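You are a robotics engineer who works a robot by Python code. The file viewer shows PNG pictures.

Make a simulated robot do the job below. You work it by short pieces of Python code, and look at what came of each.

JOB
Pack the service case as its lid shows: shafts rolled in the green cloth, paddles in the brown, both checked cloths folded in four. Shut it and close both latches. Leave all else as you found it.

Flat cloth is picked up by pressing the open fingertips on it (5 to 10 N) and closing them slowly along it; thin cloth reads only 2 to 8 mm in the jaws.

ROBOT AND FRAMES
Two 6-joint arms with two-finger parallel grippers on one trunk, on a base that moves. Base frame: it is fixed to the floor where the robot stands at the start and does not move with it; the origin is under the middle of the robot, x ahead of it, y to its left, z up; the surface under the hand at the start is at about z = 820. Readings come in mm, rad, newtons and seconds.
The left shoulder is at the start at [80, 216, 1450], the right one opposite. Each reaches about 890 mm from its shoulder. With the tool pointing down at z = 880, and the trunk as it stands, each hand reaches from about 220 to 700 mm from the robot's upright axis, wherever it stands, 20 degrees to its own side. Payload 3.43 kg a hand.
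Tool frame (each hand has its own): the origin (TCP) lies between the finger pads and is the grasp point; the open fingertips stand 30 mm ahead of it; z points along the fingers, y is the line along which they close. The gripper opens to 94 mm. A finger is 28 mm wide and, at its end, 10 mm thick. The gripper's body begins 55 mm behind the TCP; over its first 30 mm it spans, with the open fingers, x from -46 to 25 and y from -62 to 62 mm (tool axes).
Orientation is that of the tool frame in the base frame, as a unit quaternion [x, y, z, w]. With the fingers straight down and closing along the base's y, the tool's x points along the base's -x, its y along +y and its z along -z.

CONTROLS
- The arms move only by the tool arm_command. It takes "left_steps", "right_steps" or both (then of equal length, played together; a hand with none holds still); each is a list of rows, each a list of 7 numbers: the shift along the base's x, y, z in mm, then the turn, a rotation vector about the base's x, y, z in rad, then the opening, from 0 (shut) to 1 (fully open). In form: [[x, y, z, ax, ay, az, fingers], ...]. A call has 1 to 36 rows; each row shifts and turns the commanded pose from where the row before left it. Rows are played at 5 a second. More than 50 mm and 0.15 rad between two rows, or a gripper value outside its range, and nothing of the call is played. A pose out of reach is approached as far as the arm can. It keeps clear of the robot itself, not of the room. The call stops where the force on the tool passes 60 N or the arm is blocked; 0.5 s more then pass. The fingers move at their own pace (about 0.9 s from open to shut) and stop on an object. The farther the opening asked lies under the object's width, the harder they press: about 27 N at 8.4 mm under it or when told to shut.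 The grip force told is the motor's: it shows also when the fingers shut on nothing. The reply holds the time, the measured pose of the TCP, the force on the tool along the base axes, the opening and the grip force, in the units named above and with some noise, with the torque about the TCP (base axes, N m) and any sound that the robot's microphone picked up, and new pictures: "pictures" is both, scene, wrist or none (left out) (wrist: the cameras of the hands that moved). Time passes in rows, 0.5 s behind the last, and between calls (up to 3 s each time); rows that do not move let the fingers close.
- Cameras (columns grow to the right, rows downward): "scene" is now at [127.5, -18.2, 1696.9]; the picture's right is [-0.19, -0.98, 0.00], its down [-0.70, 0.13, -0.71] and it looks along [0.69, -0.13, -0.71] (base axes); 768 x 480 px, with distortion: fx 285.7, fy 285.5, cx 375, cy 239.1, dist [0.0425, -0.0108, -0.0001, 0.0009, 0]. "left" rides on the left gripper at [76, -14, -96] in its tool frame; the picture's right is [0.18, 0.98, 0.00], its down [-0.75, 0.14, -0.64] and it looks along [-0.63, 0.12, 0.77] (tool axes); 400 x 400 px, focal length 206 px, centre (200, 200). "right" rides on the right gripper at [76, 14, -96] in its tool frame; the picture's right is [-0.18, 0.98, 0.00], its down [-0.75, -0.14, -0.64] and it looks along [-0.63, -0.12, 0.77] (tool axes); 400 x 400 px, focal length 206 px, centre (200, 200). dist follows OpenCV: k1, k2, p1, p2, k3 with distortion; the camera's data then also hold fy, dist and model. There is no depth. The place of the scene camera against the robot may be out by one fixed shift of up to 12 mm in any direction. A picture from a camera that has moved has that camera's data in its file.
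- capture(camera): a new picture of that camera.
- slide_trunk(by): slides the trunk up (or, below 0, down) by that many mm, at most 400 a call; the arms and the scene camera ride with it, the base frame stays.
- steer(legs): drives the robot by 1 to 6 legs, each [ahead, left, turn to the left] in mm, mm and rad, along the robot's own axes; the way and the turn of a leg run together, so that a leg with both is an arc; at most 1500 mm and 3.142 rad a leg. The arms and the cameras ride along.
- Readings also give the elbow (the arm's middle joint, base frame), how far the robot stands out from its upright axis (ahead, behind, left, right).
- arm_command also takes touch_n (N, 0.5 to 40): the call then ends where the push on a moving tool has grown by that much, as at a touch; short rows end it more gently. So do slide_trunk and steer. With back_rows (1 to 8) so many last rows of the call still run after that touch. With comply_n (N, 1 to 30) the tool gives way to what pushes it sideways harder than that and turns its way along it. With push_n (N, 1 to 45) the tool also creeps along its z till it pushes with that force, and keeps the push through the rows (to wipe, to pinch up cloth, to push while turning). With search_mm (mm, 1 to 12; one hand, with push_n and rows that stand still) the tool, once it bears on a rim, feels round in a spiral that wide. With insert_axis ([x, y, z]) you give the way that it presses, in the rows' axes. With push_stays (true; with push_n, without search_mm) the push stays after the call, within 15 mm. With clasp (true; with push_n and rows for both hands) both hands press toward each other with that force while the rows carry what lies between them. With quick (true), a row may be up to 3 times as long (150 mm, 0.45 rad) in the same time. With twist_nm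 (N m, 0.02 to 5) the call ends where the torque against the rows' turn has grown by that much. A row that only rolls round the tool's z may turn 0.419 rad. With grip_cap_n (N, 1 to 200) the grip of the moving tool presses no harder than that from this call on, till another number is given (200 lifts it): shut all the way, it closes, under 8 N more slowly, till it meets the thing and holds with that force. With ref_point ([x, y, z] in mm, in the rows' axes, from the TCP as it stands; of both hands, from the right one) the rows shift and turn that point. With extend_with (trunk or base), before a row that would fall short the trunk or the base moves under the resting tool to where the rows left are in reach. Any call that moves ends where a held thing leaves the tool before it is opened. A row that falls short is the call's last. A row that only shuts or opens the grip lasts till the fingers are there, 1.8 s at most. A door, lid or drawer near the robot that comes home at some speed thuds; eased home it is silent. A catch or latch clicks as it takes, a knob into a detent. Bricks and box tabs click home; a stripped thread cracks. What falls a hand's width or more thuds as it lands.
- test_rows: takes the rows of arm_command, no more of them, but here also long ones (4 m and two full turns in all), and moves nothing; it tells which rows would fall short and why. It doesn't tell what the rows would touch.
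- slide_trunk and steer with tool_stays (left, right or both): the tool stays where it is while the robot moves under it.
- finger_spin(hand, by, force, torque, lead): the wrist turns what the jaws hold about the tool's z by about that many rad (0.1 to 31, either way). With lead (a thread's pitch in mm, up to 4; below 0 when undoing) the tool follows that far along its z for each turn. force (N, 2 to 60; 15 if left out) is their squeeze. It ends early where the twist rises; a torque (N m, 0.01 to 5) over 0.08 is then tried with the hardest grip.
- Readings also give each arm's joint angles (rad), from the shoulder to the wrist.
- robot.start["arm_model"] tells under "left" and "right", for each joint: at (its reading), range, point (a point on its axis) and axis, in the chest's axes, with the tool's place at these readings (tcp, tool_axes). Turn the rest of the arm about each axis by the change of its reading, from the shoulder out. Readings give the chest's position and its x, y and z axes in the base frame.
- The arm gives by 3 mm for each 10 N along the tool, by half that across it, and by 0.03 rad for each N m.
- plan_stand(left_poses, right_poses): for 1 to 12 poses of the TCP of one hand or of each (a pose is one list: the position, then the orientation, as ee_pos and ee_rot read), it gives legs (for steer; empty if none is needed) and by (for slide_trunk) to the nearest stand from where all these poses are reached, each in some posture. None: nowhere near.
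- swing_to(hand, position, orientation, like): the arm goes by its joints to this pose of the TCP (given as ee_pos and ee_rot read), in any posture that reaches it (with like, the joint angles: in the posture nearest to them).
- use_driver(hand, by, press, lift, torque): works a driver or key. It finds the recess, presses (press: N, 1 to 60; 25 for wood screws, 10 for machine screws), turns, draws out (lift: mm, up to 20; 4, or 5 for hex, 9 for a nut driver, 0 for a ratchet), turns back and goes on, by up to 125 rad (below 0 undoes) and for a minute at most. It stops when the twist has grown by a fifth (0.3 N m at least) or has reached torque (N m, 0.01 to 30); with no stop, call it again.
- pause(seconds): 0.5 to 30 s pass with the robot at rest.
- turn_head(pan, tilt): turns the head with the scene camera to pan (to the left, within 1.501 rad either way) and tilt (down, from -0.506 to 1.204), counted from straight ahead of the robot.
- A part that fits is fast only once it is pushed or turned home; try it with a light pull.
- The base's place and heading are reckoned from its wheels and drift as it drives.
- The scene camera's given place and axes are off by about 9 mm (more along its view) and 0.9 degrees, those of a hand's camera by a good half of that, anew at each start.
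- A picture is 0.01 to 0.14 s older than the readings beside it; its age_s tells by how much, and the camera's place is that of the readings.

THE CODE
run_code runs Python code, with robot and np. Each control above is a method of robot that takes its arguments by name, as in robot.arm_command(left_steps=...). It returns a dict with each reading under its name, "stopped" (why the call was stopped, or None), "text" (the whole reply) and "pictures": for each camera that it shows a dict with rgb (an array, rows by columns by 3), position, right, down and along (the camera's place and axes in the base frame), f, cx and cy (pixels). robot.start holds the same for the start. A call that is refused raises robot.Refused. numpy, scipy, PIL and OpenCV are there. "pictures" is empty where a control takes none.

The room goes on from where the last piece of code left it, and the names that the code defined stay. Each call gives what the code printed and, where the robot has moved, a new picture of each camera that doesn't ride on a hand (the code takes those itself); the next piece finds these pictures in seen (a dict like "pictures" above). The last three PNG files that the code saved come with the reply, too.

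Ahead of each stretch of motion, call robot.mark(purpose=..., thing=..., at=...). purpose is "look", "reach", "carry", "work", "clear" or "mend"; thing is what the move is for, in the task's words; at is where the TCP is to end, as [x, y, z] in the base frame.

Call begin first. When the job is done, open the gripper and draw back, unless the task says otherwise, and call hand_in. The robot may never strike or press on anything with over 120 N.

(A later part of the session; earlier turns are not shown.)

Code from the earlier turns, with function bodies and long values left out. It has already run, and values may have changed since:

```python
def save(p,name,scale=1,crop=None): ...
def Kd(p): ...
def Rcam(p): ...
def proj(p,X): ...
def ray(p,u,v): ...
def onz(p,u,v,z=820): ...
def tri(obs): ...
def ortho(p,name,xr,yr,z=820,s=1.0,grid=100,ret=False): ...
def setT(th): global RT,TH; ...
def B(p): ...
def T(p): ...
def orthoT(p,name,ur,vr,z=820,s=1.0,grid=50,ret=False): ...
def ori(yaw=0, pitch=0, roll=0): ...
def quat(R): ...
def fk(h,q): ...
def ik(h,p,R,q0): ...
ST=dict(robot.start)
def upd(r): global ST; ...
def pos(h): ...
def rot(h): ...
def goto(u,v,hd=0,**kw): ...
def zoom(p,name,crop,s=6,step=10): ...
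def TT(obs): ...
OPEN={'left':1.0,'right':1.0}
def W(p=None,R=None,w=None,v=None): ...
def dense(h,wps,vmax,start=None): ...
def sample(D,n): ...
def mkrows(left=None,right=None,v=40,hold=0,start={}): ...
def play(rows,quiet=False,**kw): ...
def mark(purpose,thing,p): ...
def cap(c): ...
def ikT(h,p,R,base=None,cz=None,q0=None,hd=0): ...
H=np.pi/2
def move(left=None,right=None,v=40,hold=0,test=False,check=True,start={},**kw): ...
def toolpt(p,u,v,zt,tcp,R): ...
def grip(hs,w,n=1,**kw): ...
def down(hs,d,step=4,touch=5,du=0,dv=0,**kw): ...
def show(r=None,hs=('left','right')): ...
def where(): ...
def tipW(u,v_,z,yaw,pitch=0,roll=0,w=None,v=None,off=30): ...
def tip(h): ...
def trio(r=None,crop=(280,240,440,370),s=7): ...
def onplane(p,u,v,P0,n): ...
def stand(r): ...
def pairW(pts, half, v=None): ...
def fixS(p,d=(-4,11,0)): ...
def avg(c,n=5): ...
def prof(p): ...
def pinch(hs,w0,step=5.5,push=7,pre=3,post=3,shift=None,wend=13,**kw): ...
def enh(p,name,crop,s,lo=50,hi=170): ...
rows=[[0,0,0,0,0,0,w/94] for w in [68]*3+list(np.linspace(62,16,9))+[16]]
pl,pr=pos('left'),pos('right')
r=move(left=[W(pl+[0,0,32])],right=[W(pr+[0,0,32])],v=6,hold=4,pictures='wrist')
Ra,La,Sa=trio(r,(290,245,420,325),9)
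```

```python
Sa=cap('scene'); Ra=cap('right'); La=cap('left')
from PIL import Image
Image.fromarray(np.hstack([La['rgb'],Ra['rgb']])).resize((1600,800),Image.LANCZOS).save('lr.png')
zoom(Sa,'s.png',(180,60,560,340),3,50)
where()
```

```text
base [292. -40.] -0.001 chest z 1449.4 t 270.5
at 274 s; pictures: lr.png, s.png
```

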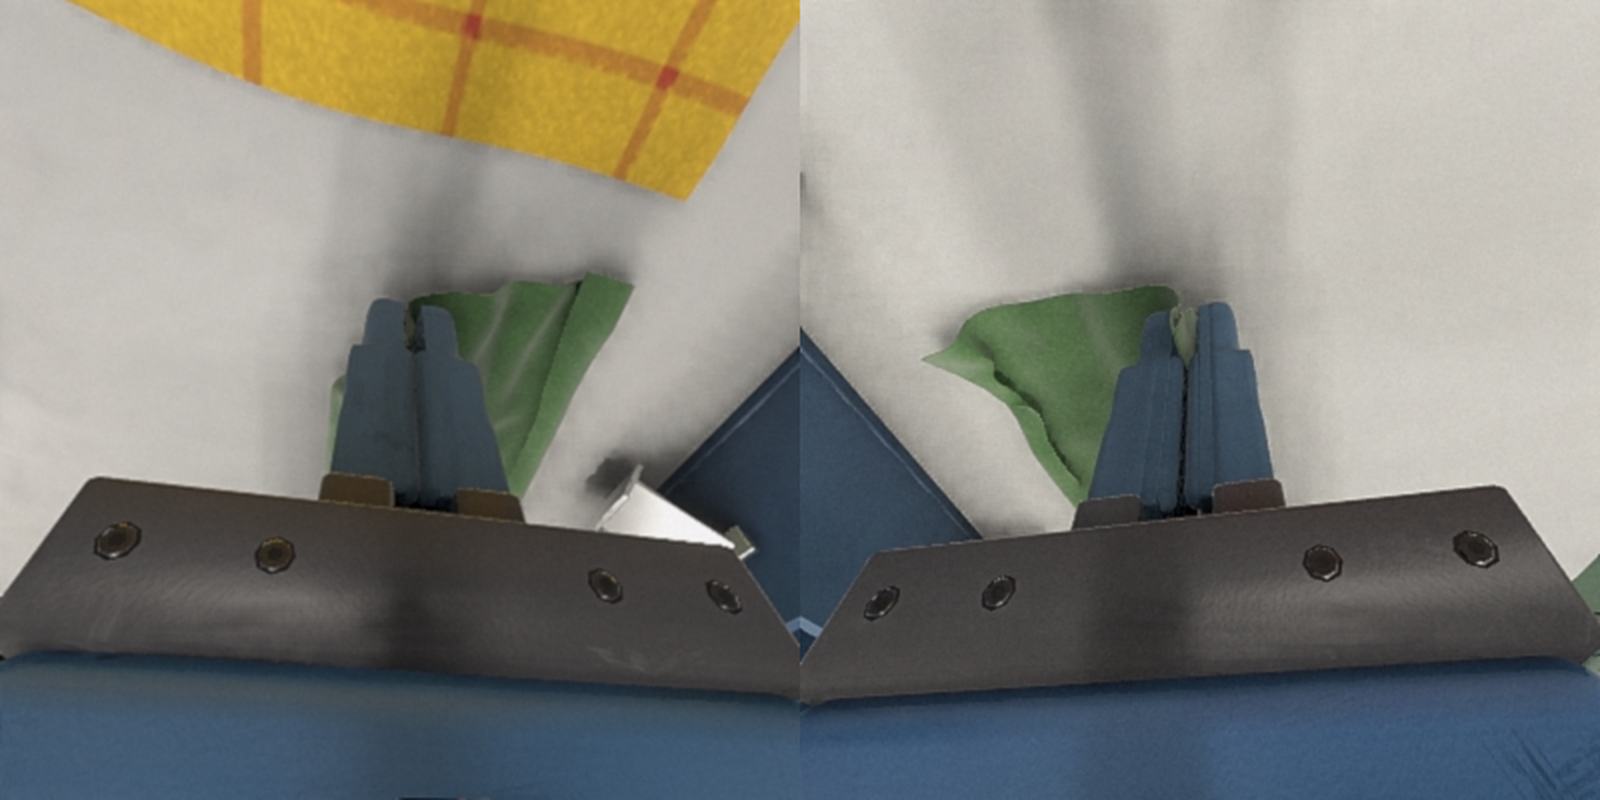

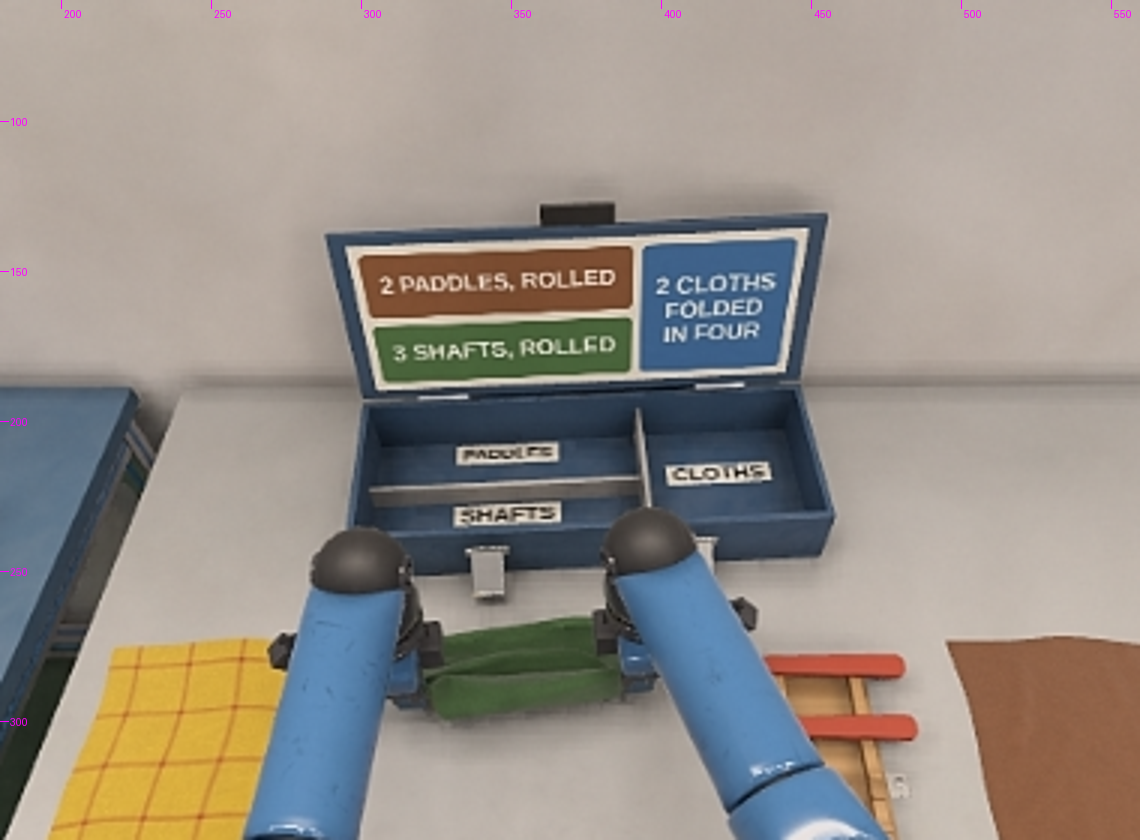

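```python
Sa=avg('scene')
enh(Sa,'s.png',(290,235,420,320),10,20,170)
enh(Ra,'a.png',(40,120,260,280),6,20,190)
enh(La,'b.png',(140,120,360,280),6,20,190)
```

```text
at 278 s; pictures: s.png, a.png, b.png
```

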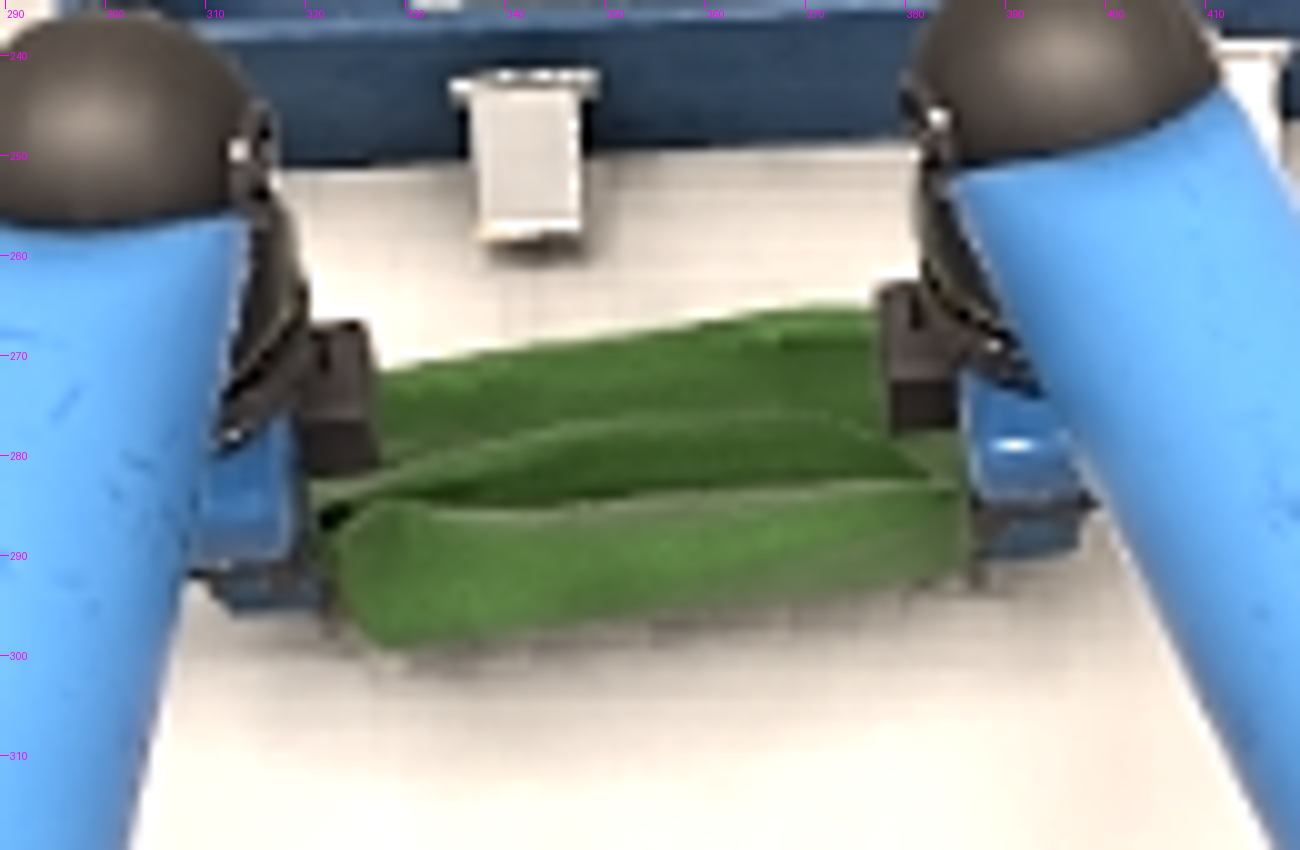

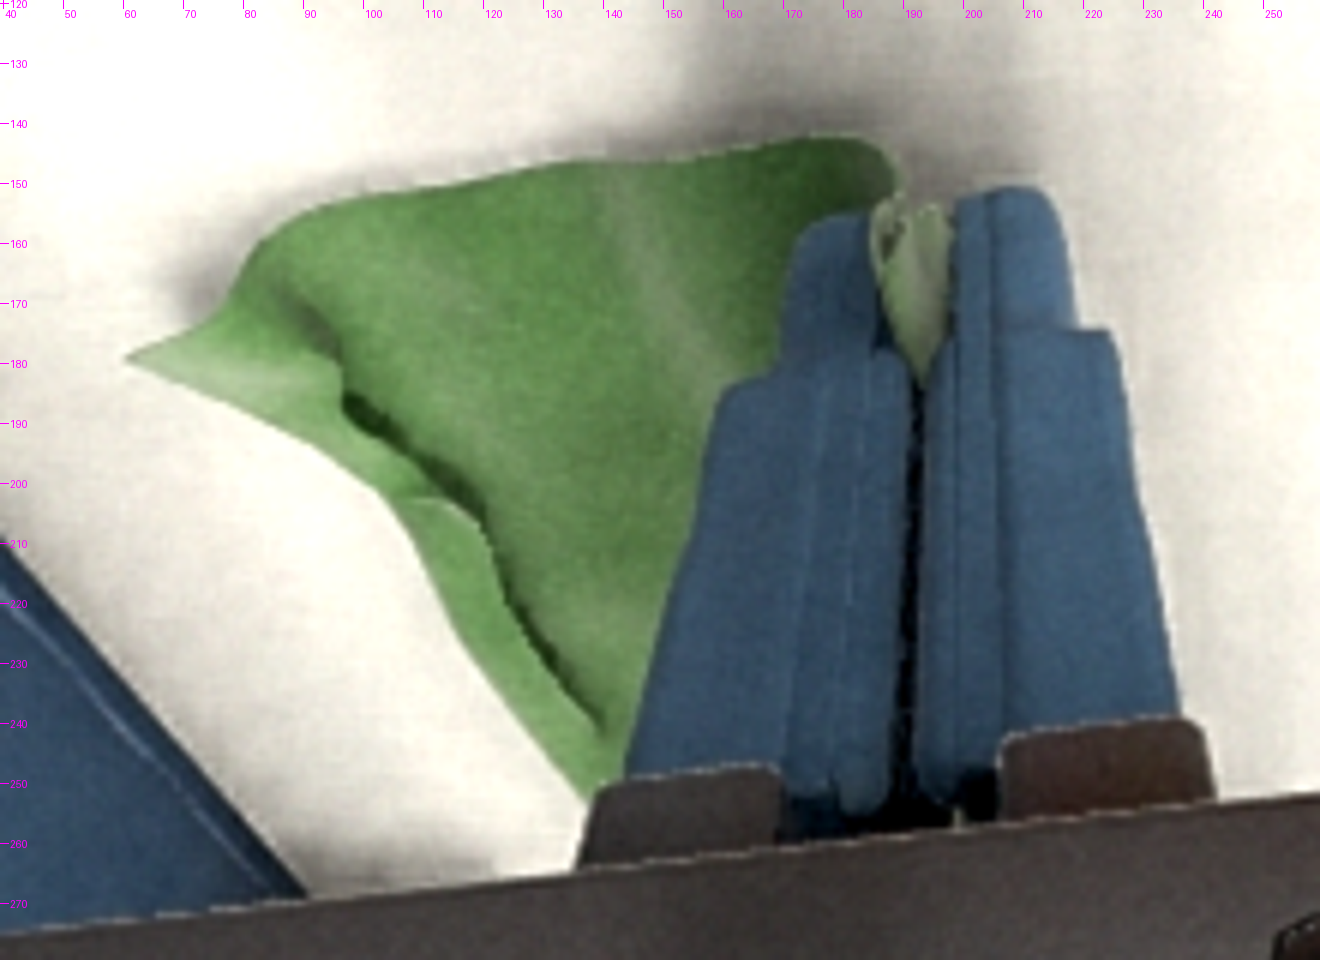

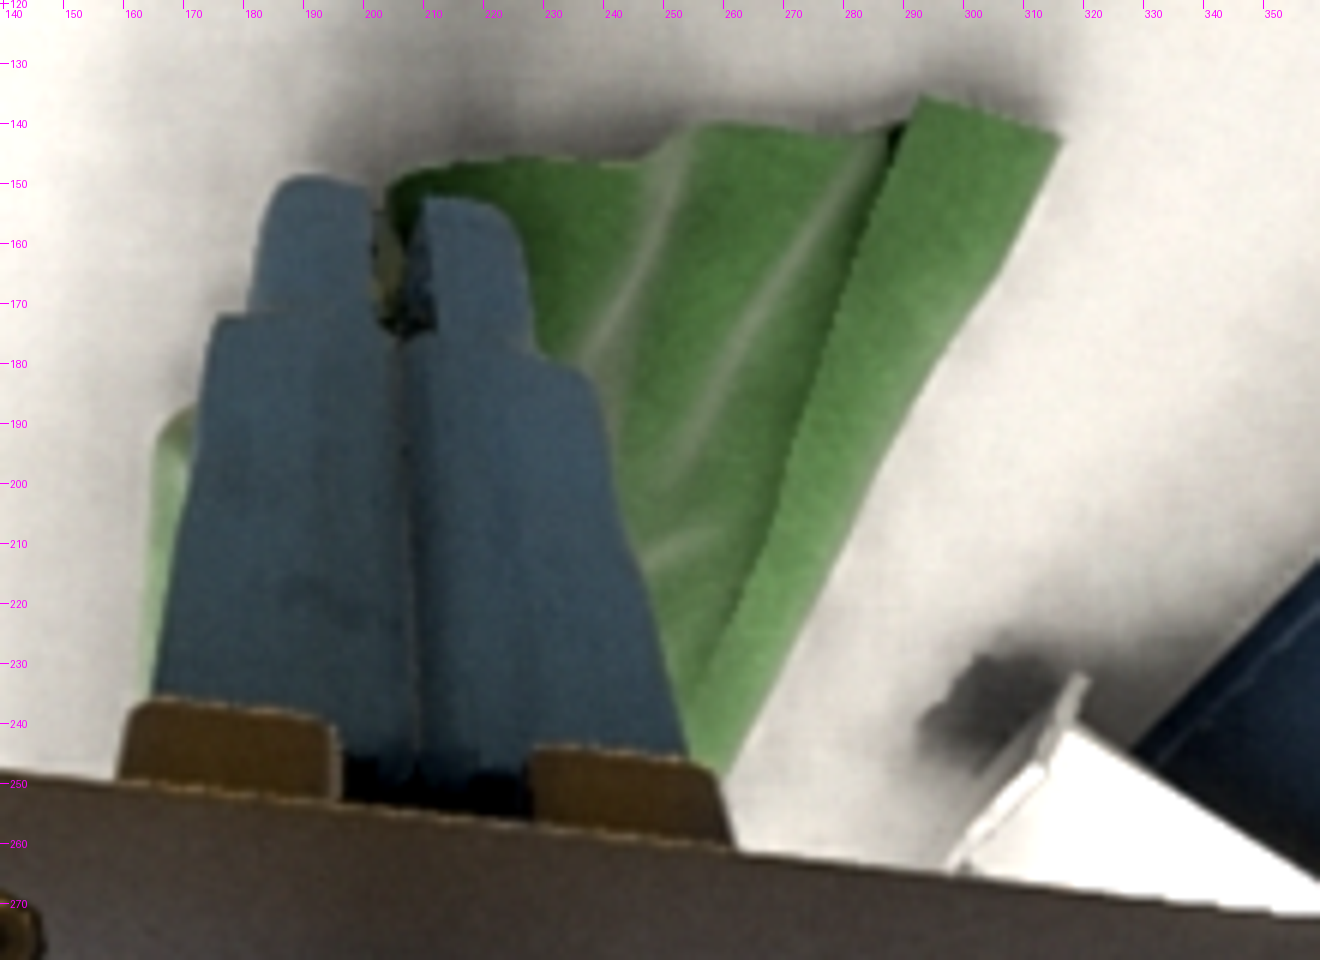

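```python
tl,tr=tip('left'),tip('right'); print(tl,tr,OPEN)
half=np.linalg.norm((tl-tr)[:2])/2; print(half)
mark('carry','shaft roll',(812,150,960))
r=move(**pairW([(808,31,880,0.075,0.03,0,12),(812,33,935,0.07,0.1,0,16)],half),hold=3,pictures='both')
Ra,La,Sa=r['pictures']['right'],r['pictures']['left'],r['pictures']['scene']
Image.fromarray(np.hstack([La['rgb'],Ra['rgb']])).resize((1600,800),Image.LANCZOS).save('lr.png')
enh(Sa,'s.png',(280,200,440,330),8,20,190)
```

```text
[797.90003668 146.66842558 848.30006001] [814.22989288 -86.52506385 848.50101971] {'left': 0.0, 'right': 0.0}
116.88227808015826
left uvz [800.5 150.  965.6] z [ 0.1   0.   -0.99] y [0.99 0.08 0.1 ] F [-2.4 -4.8 -5.7] w 4.2 g 27.4 q [-0.06  0.16  0.    1.75 -0.01 -1.81 -1.43]
right uvz [816.9 -83.3 964.9] z [ 0.1   0.01 -0.99] y [-0.99 -0.07 -0.1 ] F [ 0.3  2.5 -2.4] w 5.9 g 20.2 q [-0.39  0.3   0.    1.56 -0.03 -1.76 -1.26]
at 280 s; pictures: scene, lr.png, s.png
```

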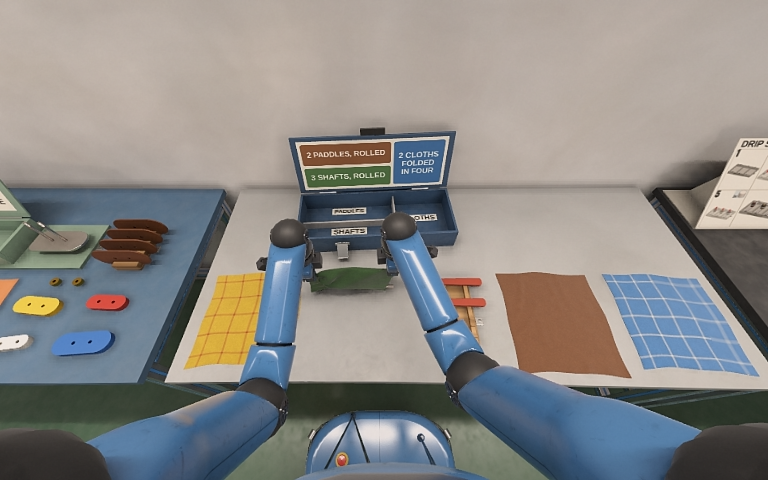

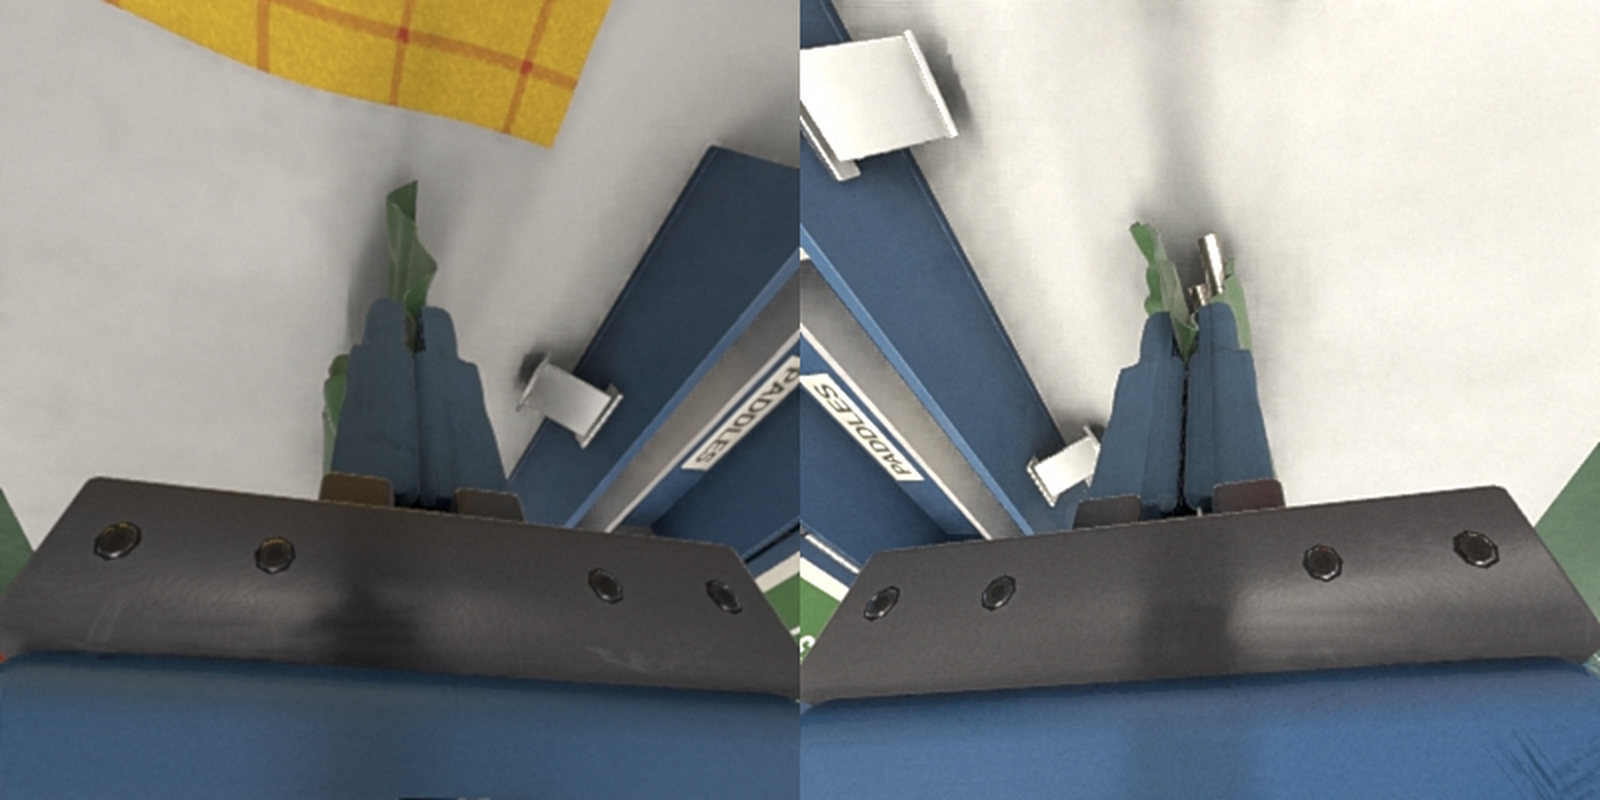

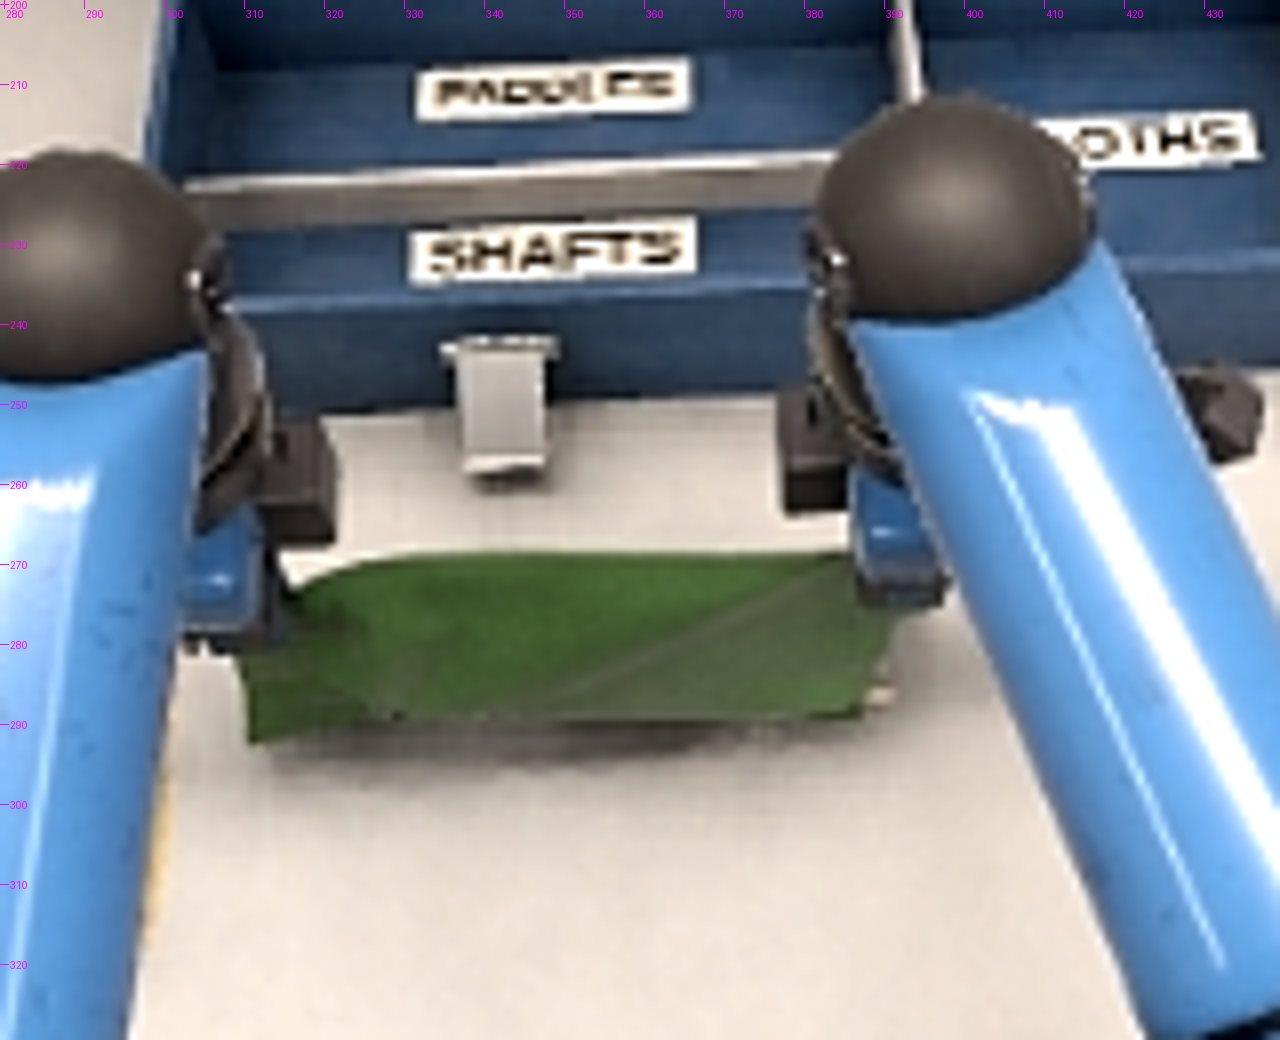

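```python
Ra=avg('right'); La=avg('left'); Sa=avg('scene')
enh(Ra,'a.png',(140,90,250,200),10,20,220)
enh(La,'b.png',(140,70,260,250),7,20,200)
enh(Sa,'s.png',(295,255,405,305),13,20,190)
show()
```

```text
left uvz [800.5 150.  965.6] z [ 0.1   0.   -0.99] y [0.99 0.08 0.1 ] F [-2.4 -4.8 -5.7] w 4.2 g 27.4 q [-0.06  0.16  0.    1.75 -0.01 -1.81 -1.43]
right uvz [816.9 -83.3 964.9] z [ 0.1   0.01 -0.99] y [-0.99 -0.07 -0.1 ] F [ 0.3  2.5 -2.4] w 5.9 g 20.2 q [-0.39  0.3   0.    1.56 -0.03 -1.76 -1.26]
at 285 s; pictures: a.png, b.png, s.png
```

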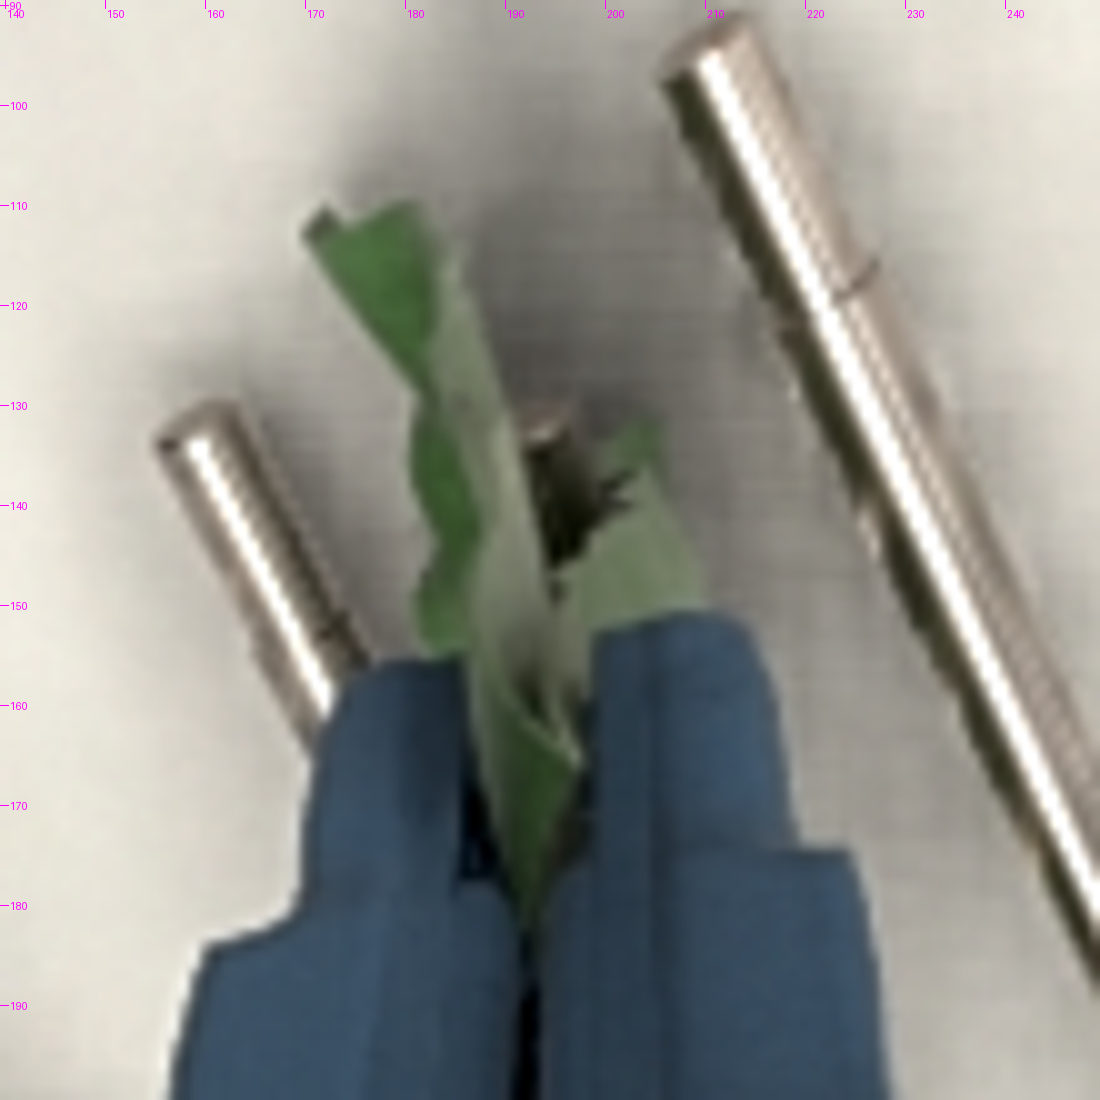

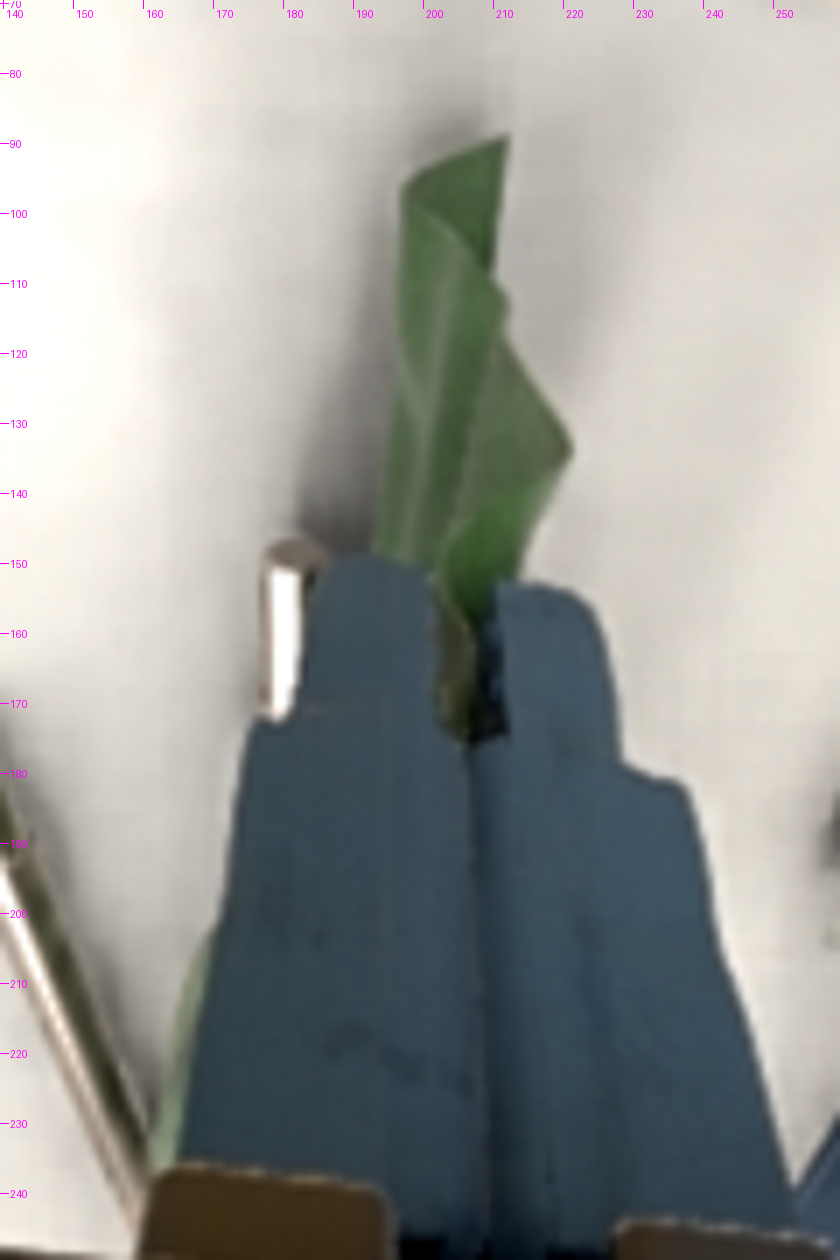

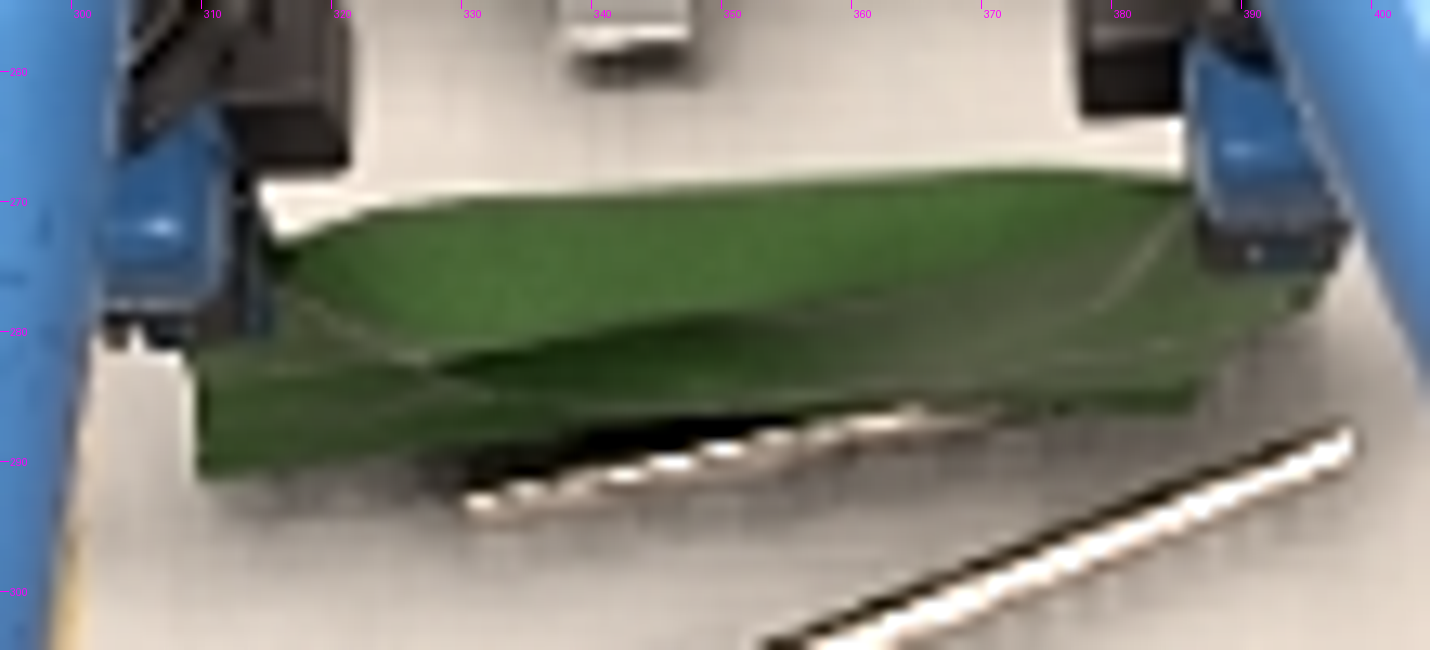

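```python
Ra=avg('right'); La=avg('left'); Sa=avg('scene')
Image.fromarray(np.hstack([La['rgb'],Ra['rgb']]).astype(np.uint8)).resize((1600,800),Image.LANCZOS).save('lr.png')
zoom(Sa,'s.png',(240,190,520,420),5,20)
```

```text
at 289 s; pictures: lr.png, s.png
```

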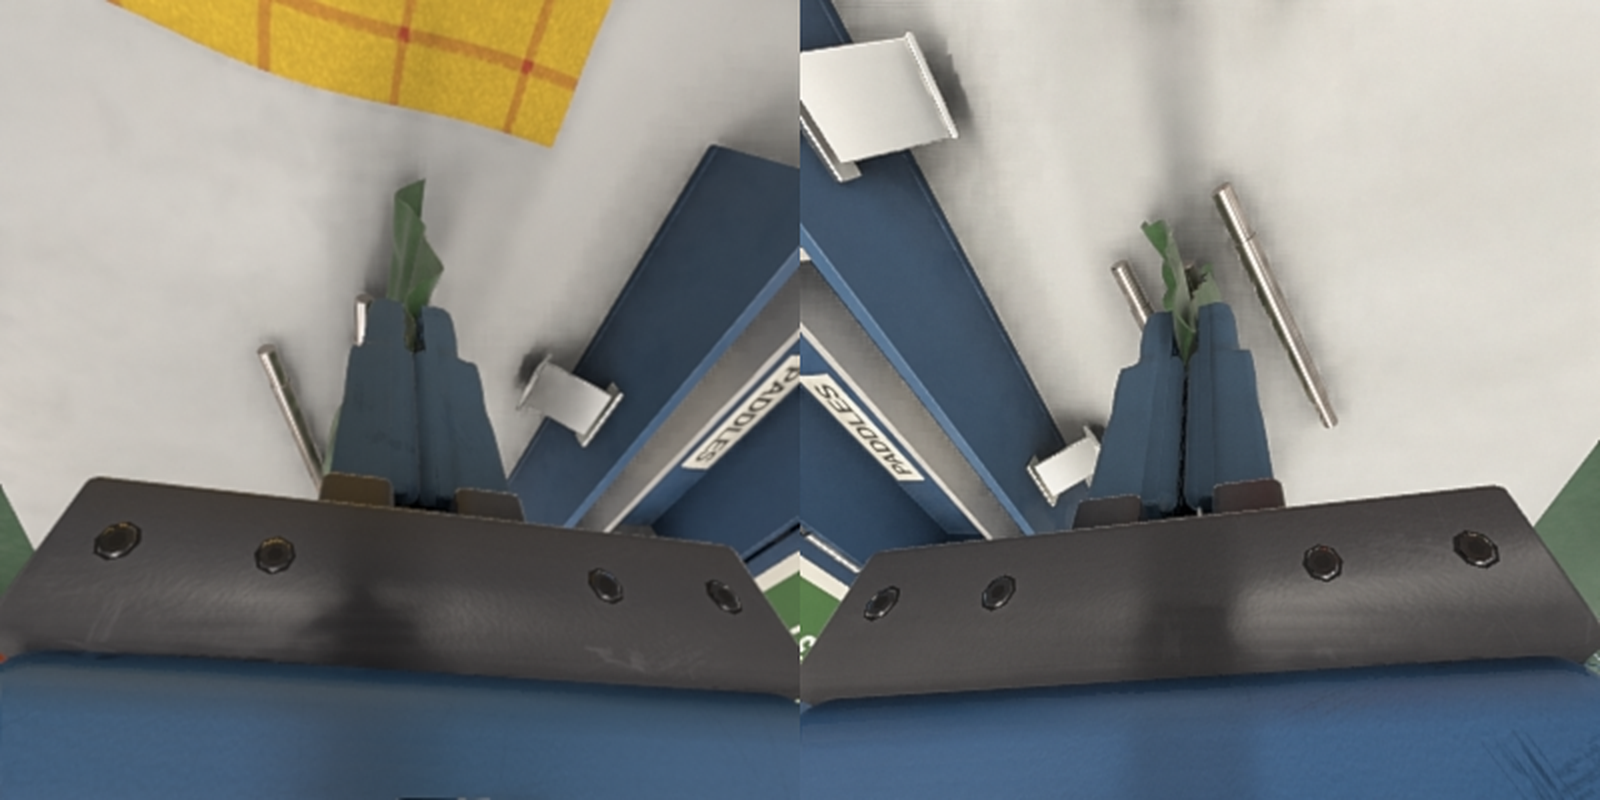

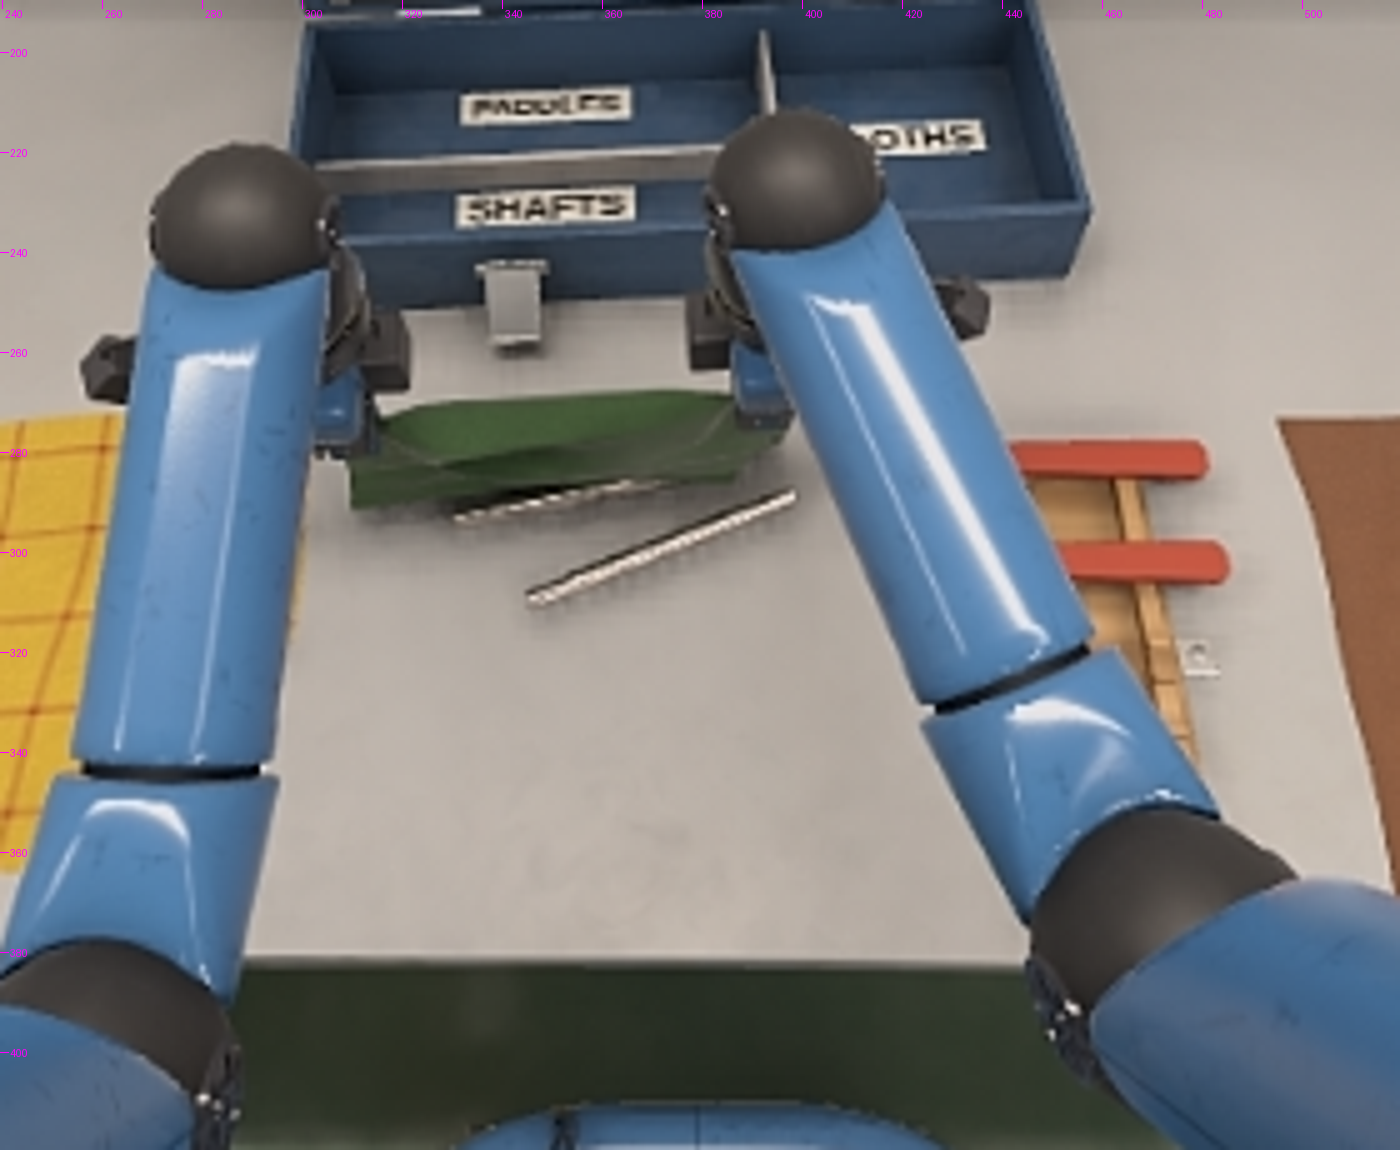

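```python
Sf=fixS(Sa)
def oz(p,x,y,z=828): return T(onz(p,x,y,z)).round(1)
print('A scene',oz(Sf,345.5,309.5),oz(Sf,398.5,288.5))
print('A right',oz(Ra,210.5,94.5),oz(Ra,265,212))
print('A left',oz(La,132,174))
print('B scene',oz(Sf,330.7,293.3),oz(Sf,366,286))
print('B left',oz(La,181.5,148.5),' B right',oz(Ra,194,131.5))
print('C right',oz(Ra,159,132),oz(Ra,174,160))
print(TT([(Sf,330.7,293.3),(La,181.5,148.5)]))
# cloth corners
print('tail corner L',TT([(Sf,310,291.5),(La,212,89)]),TT([(Sf,310,291.5),(La,197,96)]))
print('R',TT([(Sf,386,286),(Ra,204,132)]),TT([(Sf,395,278),(Ra,171,111)]))
enh(Ra,'a.png',(140,80,280,230),8,20,220)
enh(La,'b.png',(120,70,260,250),7,20,200)
```

```text
A scene [749.2  61.3 828. ] [ 820.1 -107.8  828. ]
A right [ 817.7 -105.7  828. ] [748.5  65.1 828. ]
A left [745.7  60.7 828. ]
B scene [804.1 112.2 828. ] [829.4  -1.5 828. ]
B left [801.5 109.8 828. ]  B right [840.2 -67.9 828. ]
C right [882.3 -70.5 828. ] [871.6 -31.9 828. ]
(array([801.4, 111.7, 832.5]), array([0.6, 0.6]))
tail corner L (array([818.6, 181.3, 817.1]), array([2.7, 2.7])) (array([802.7, 175.6, 845.2]), array([0.1, 0.1]))
R (array([828.3, -67.2, 829.7]), array([0., 0.])) (array([858.7, -96.3, 833. ]), array([2.9, 2.9]))
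at 289 s; pictures: a.png, b.png
```

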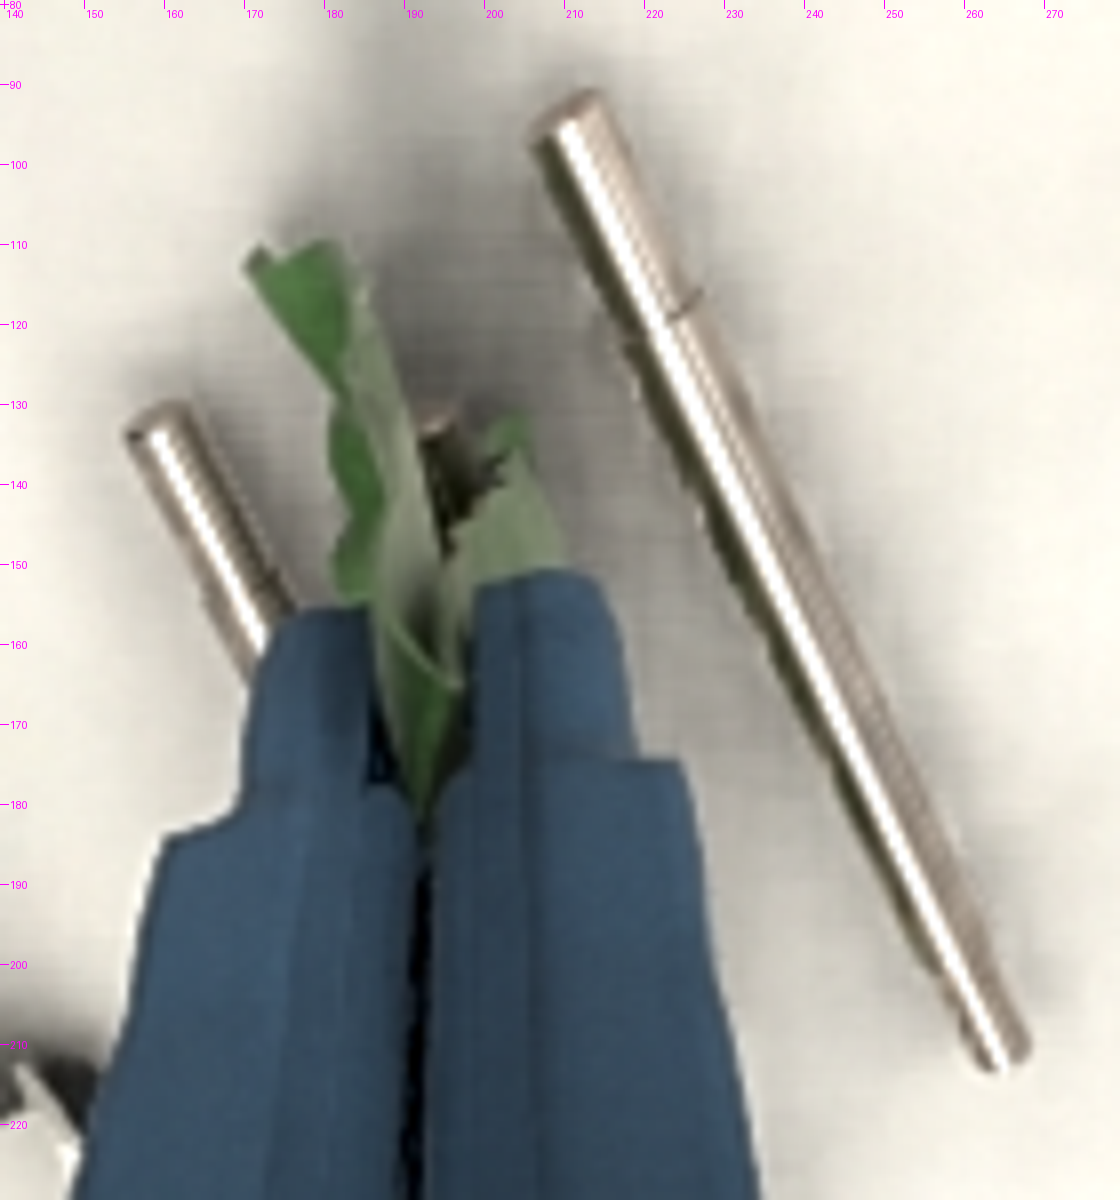

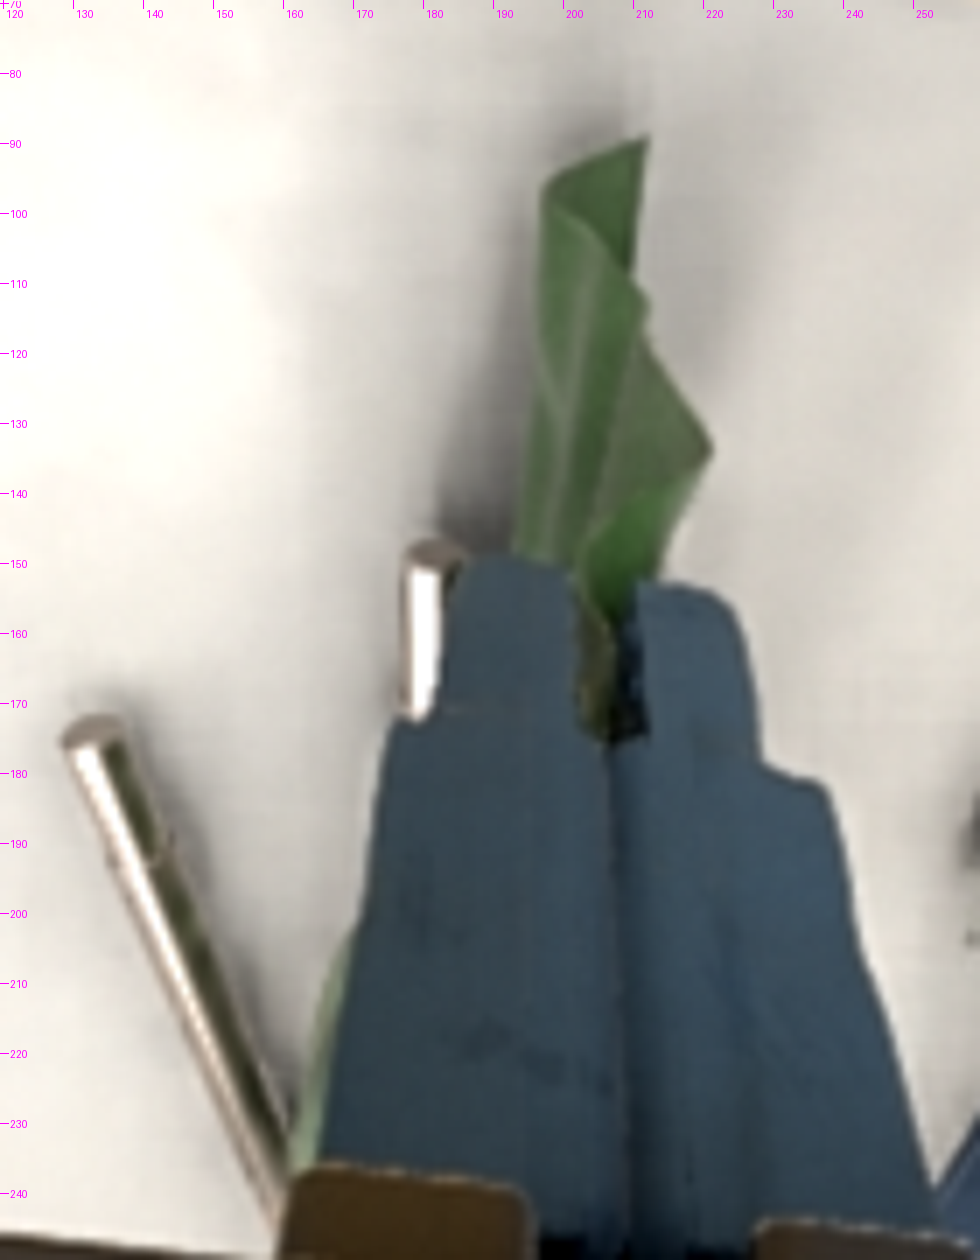

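```python
mark('mend','green cloth',(850,160,1090))
wp=pairW([(816,35,980,0.07,0.2,0,18),(850,45,1060,0.06,0.42,0,30)],half)
r=move(**wp,hold=2,pictures='both')
Ra,La,Sa=r['pictures']['right'],r['pictures']['left'],r['pictures']['scene']
Image.fromarray(np.hstack([La['rgb'],Ra['rgb']])).resize((1600,800),Image.LANCZOS).save('lr.png')
enh(Sa,'s.png',(270,190,440,330),8,20,190)
```

```text
left uvz [ 830.8  160.7 1088.1] z [ 0.4   0.02 -0.91] y [0.91 0.05 0.4 ] F [-1.5 -2.1 -3.5] w 4.2 g 27.0 q [-0.05  0.2   0.    2.07 -0.05 -1.85 -1.48]
right uvz [ 844.5  -72.8 1087.9] z [ 0.41  0.03 -0.91] y [-0.91 -0.05 -0.41] F [ 0.9  1.  -1.9] w 5.9 g 20.4 q [-0.43  0.32  0.    1.88 -0.15 -1.8  -1.26]
at 292 s; pictures: scene, lr.png, s.png
```

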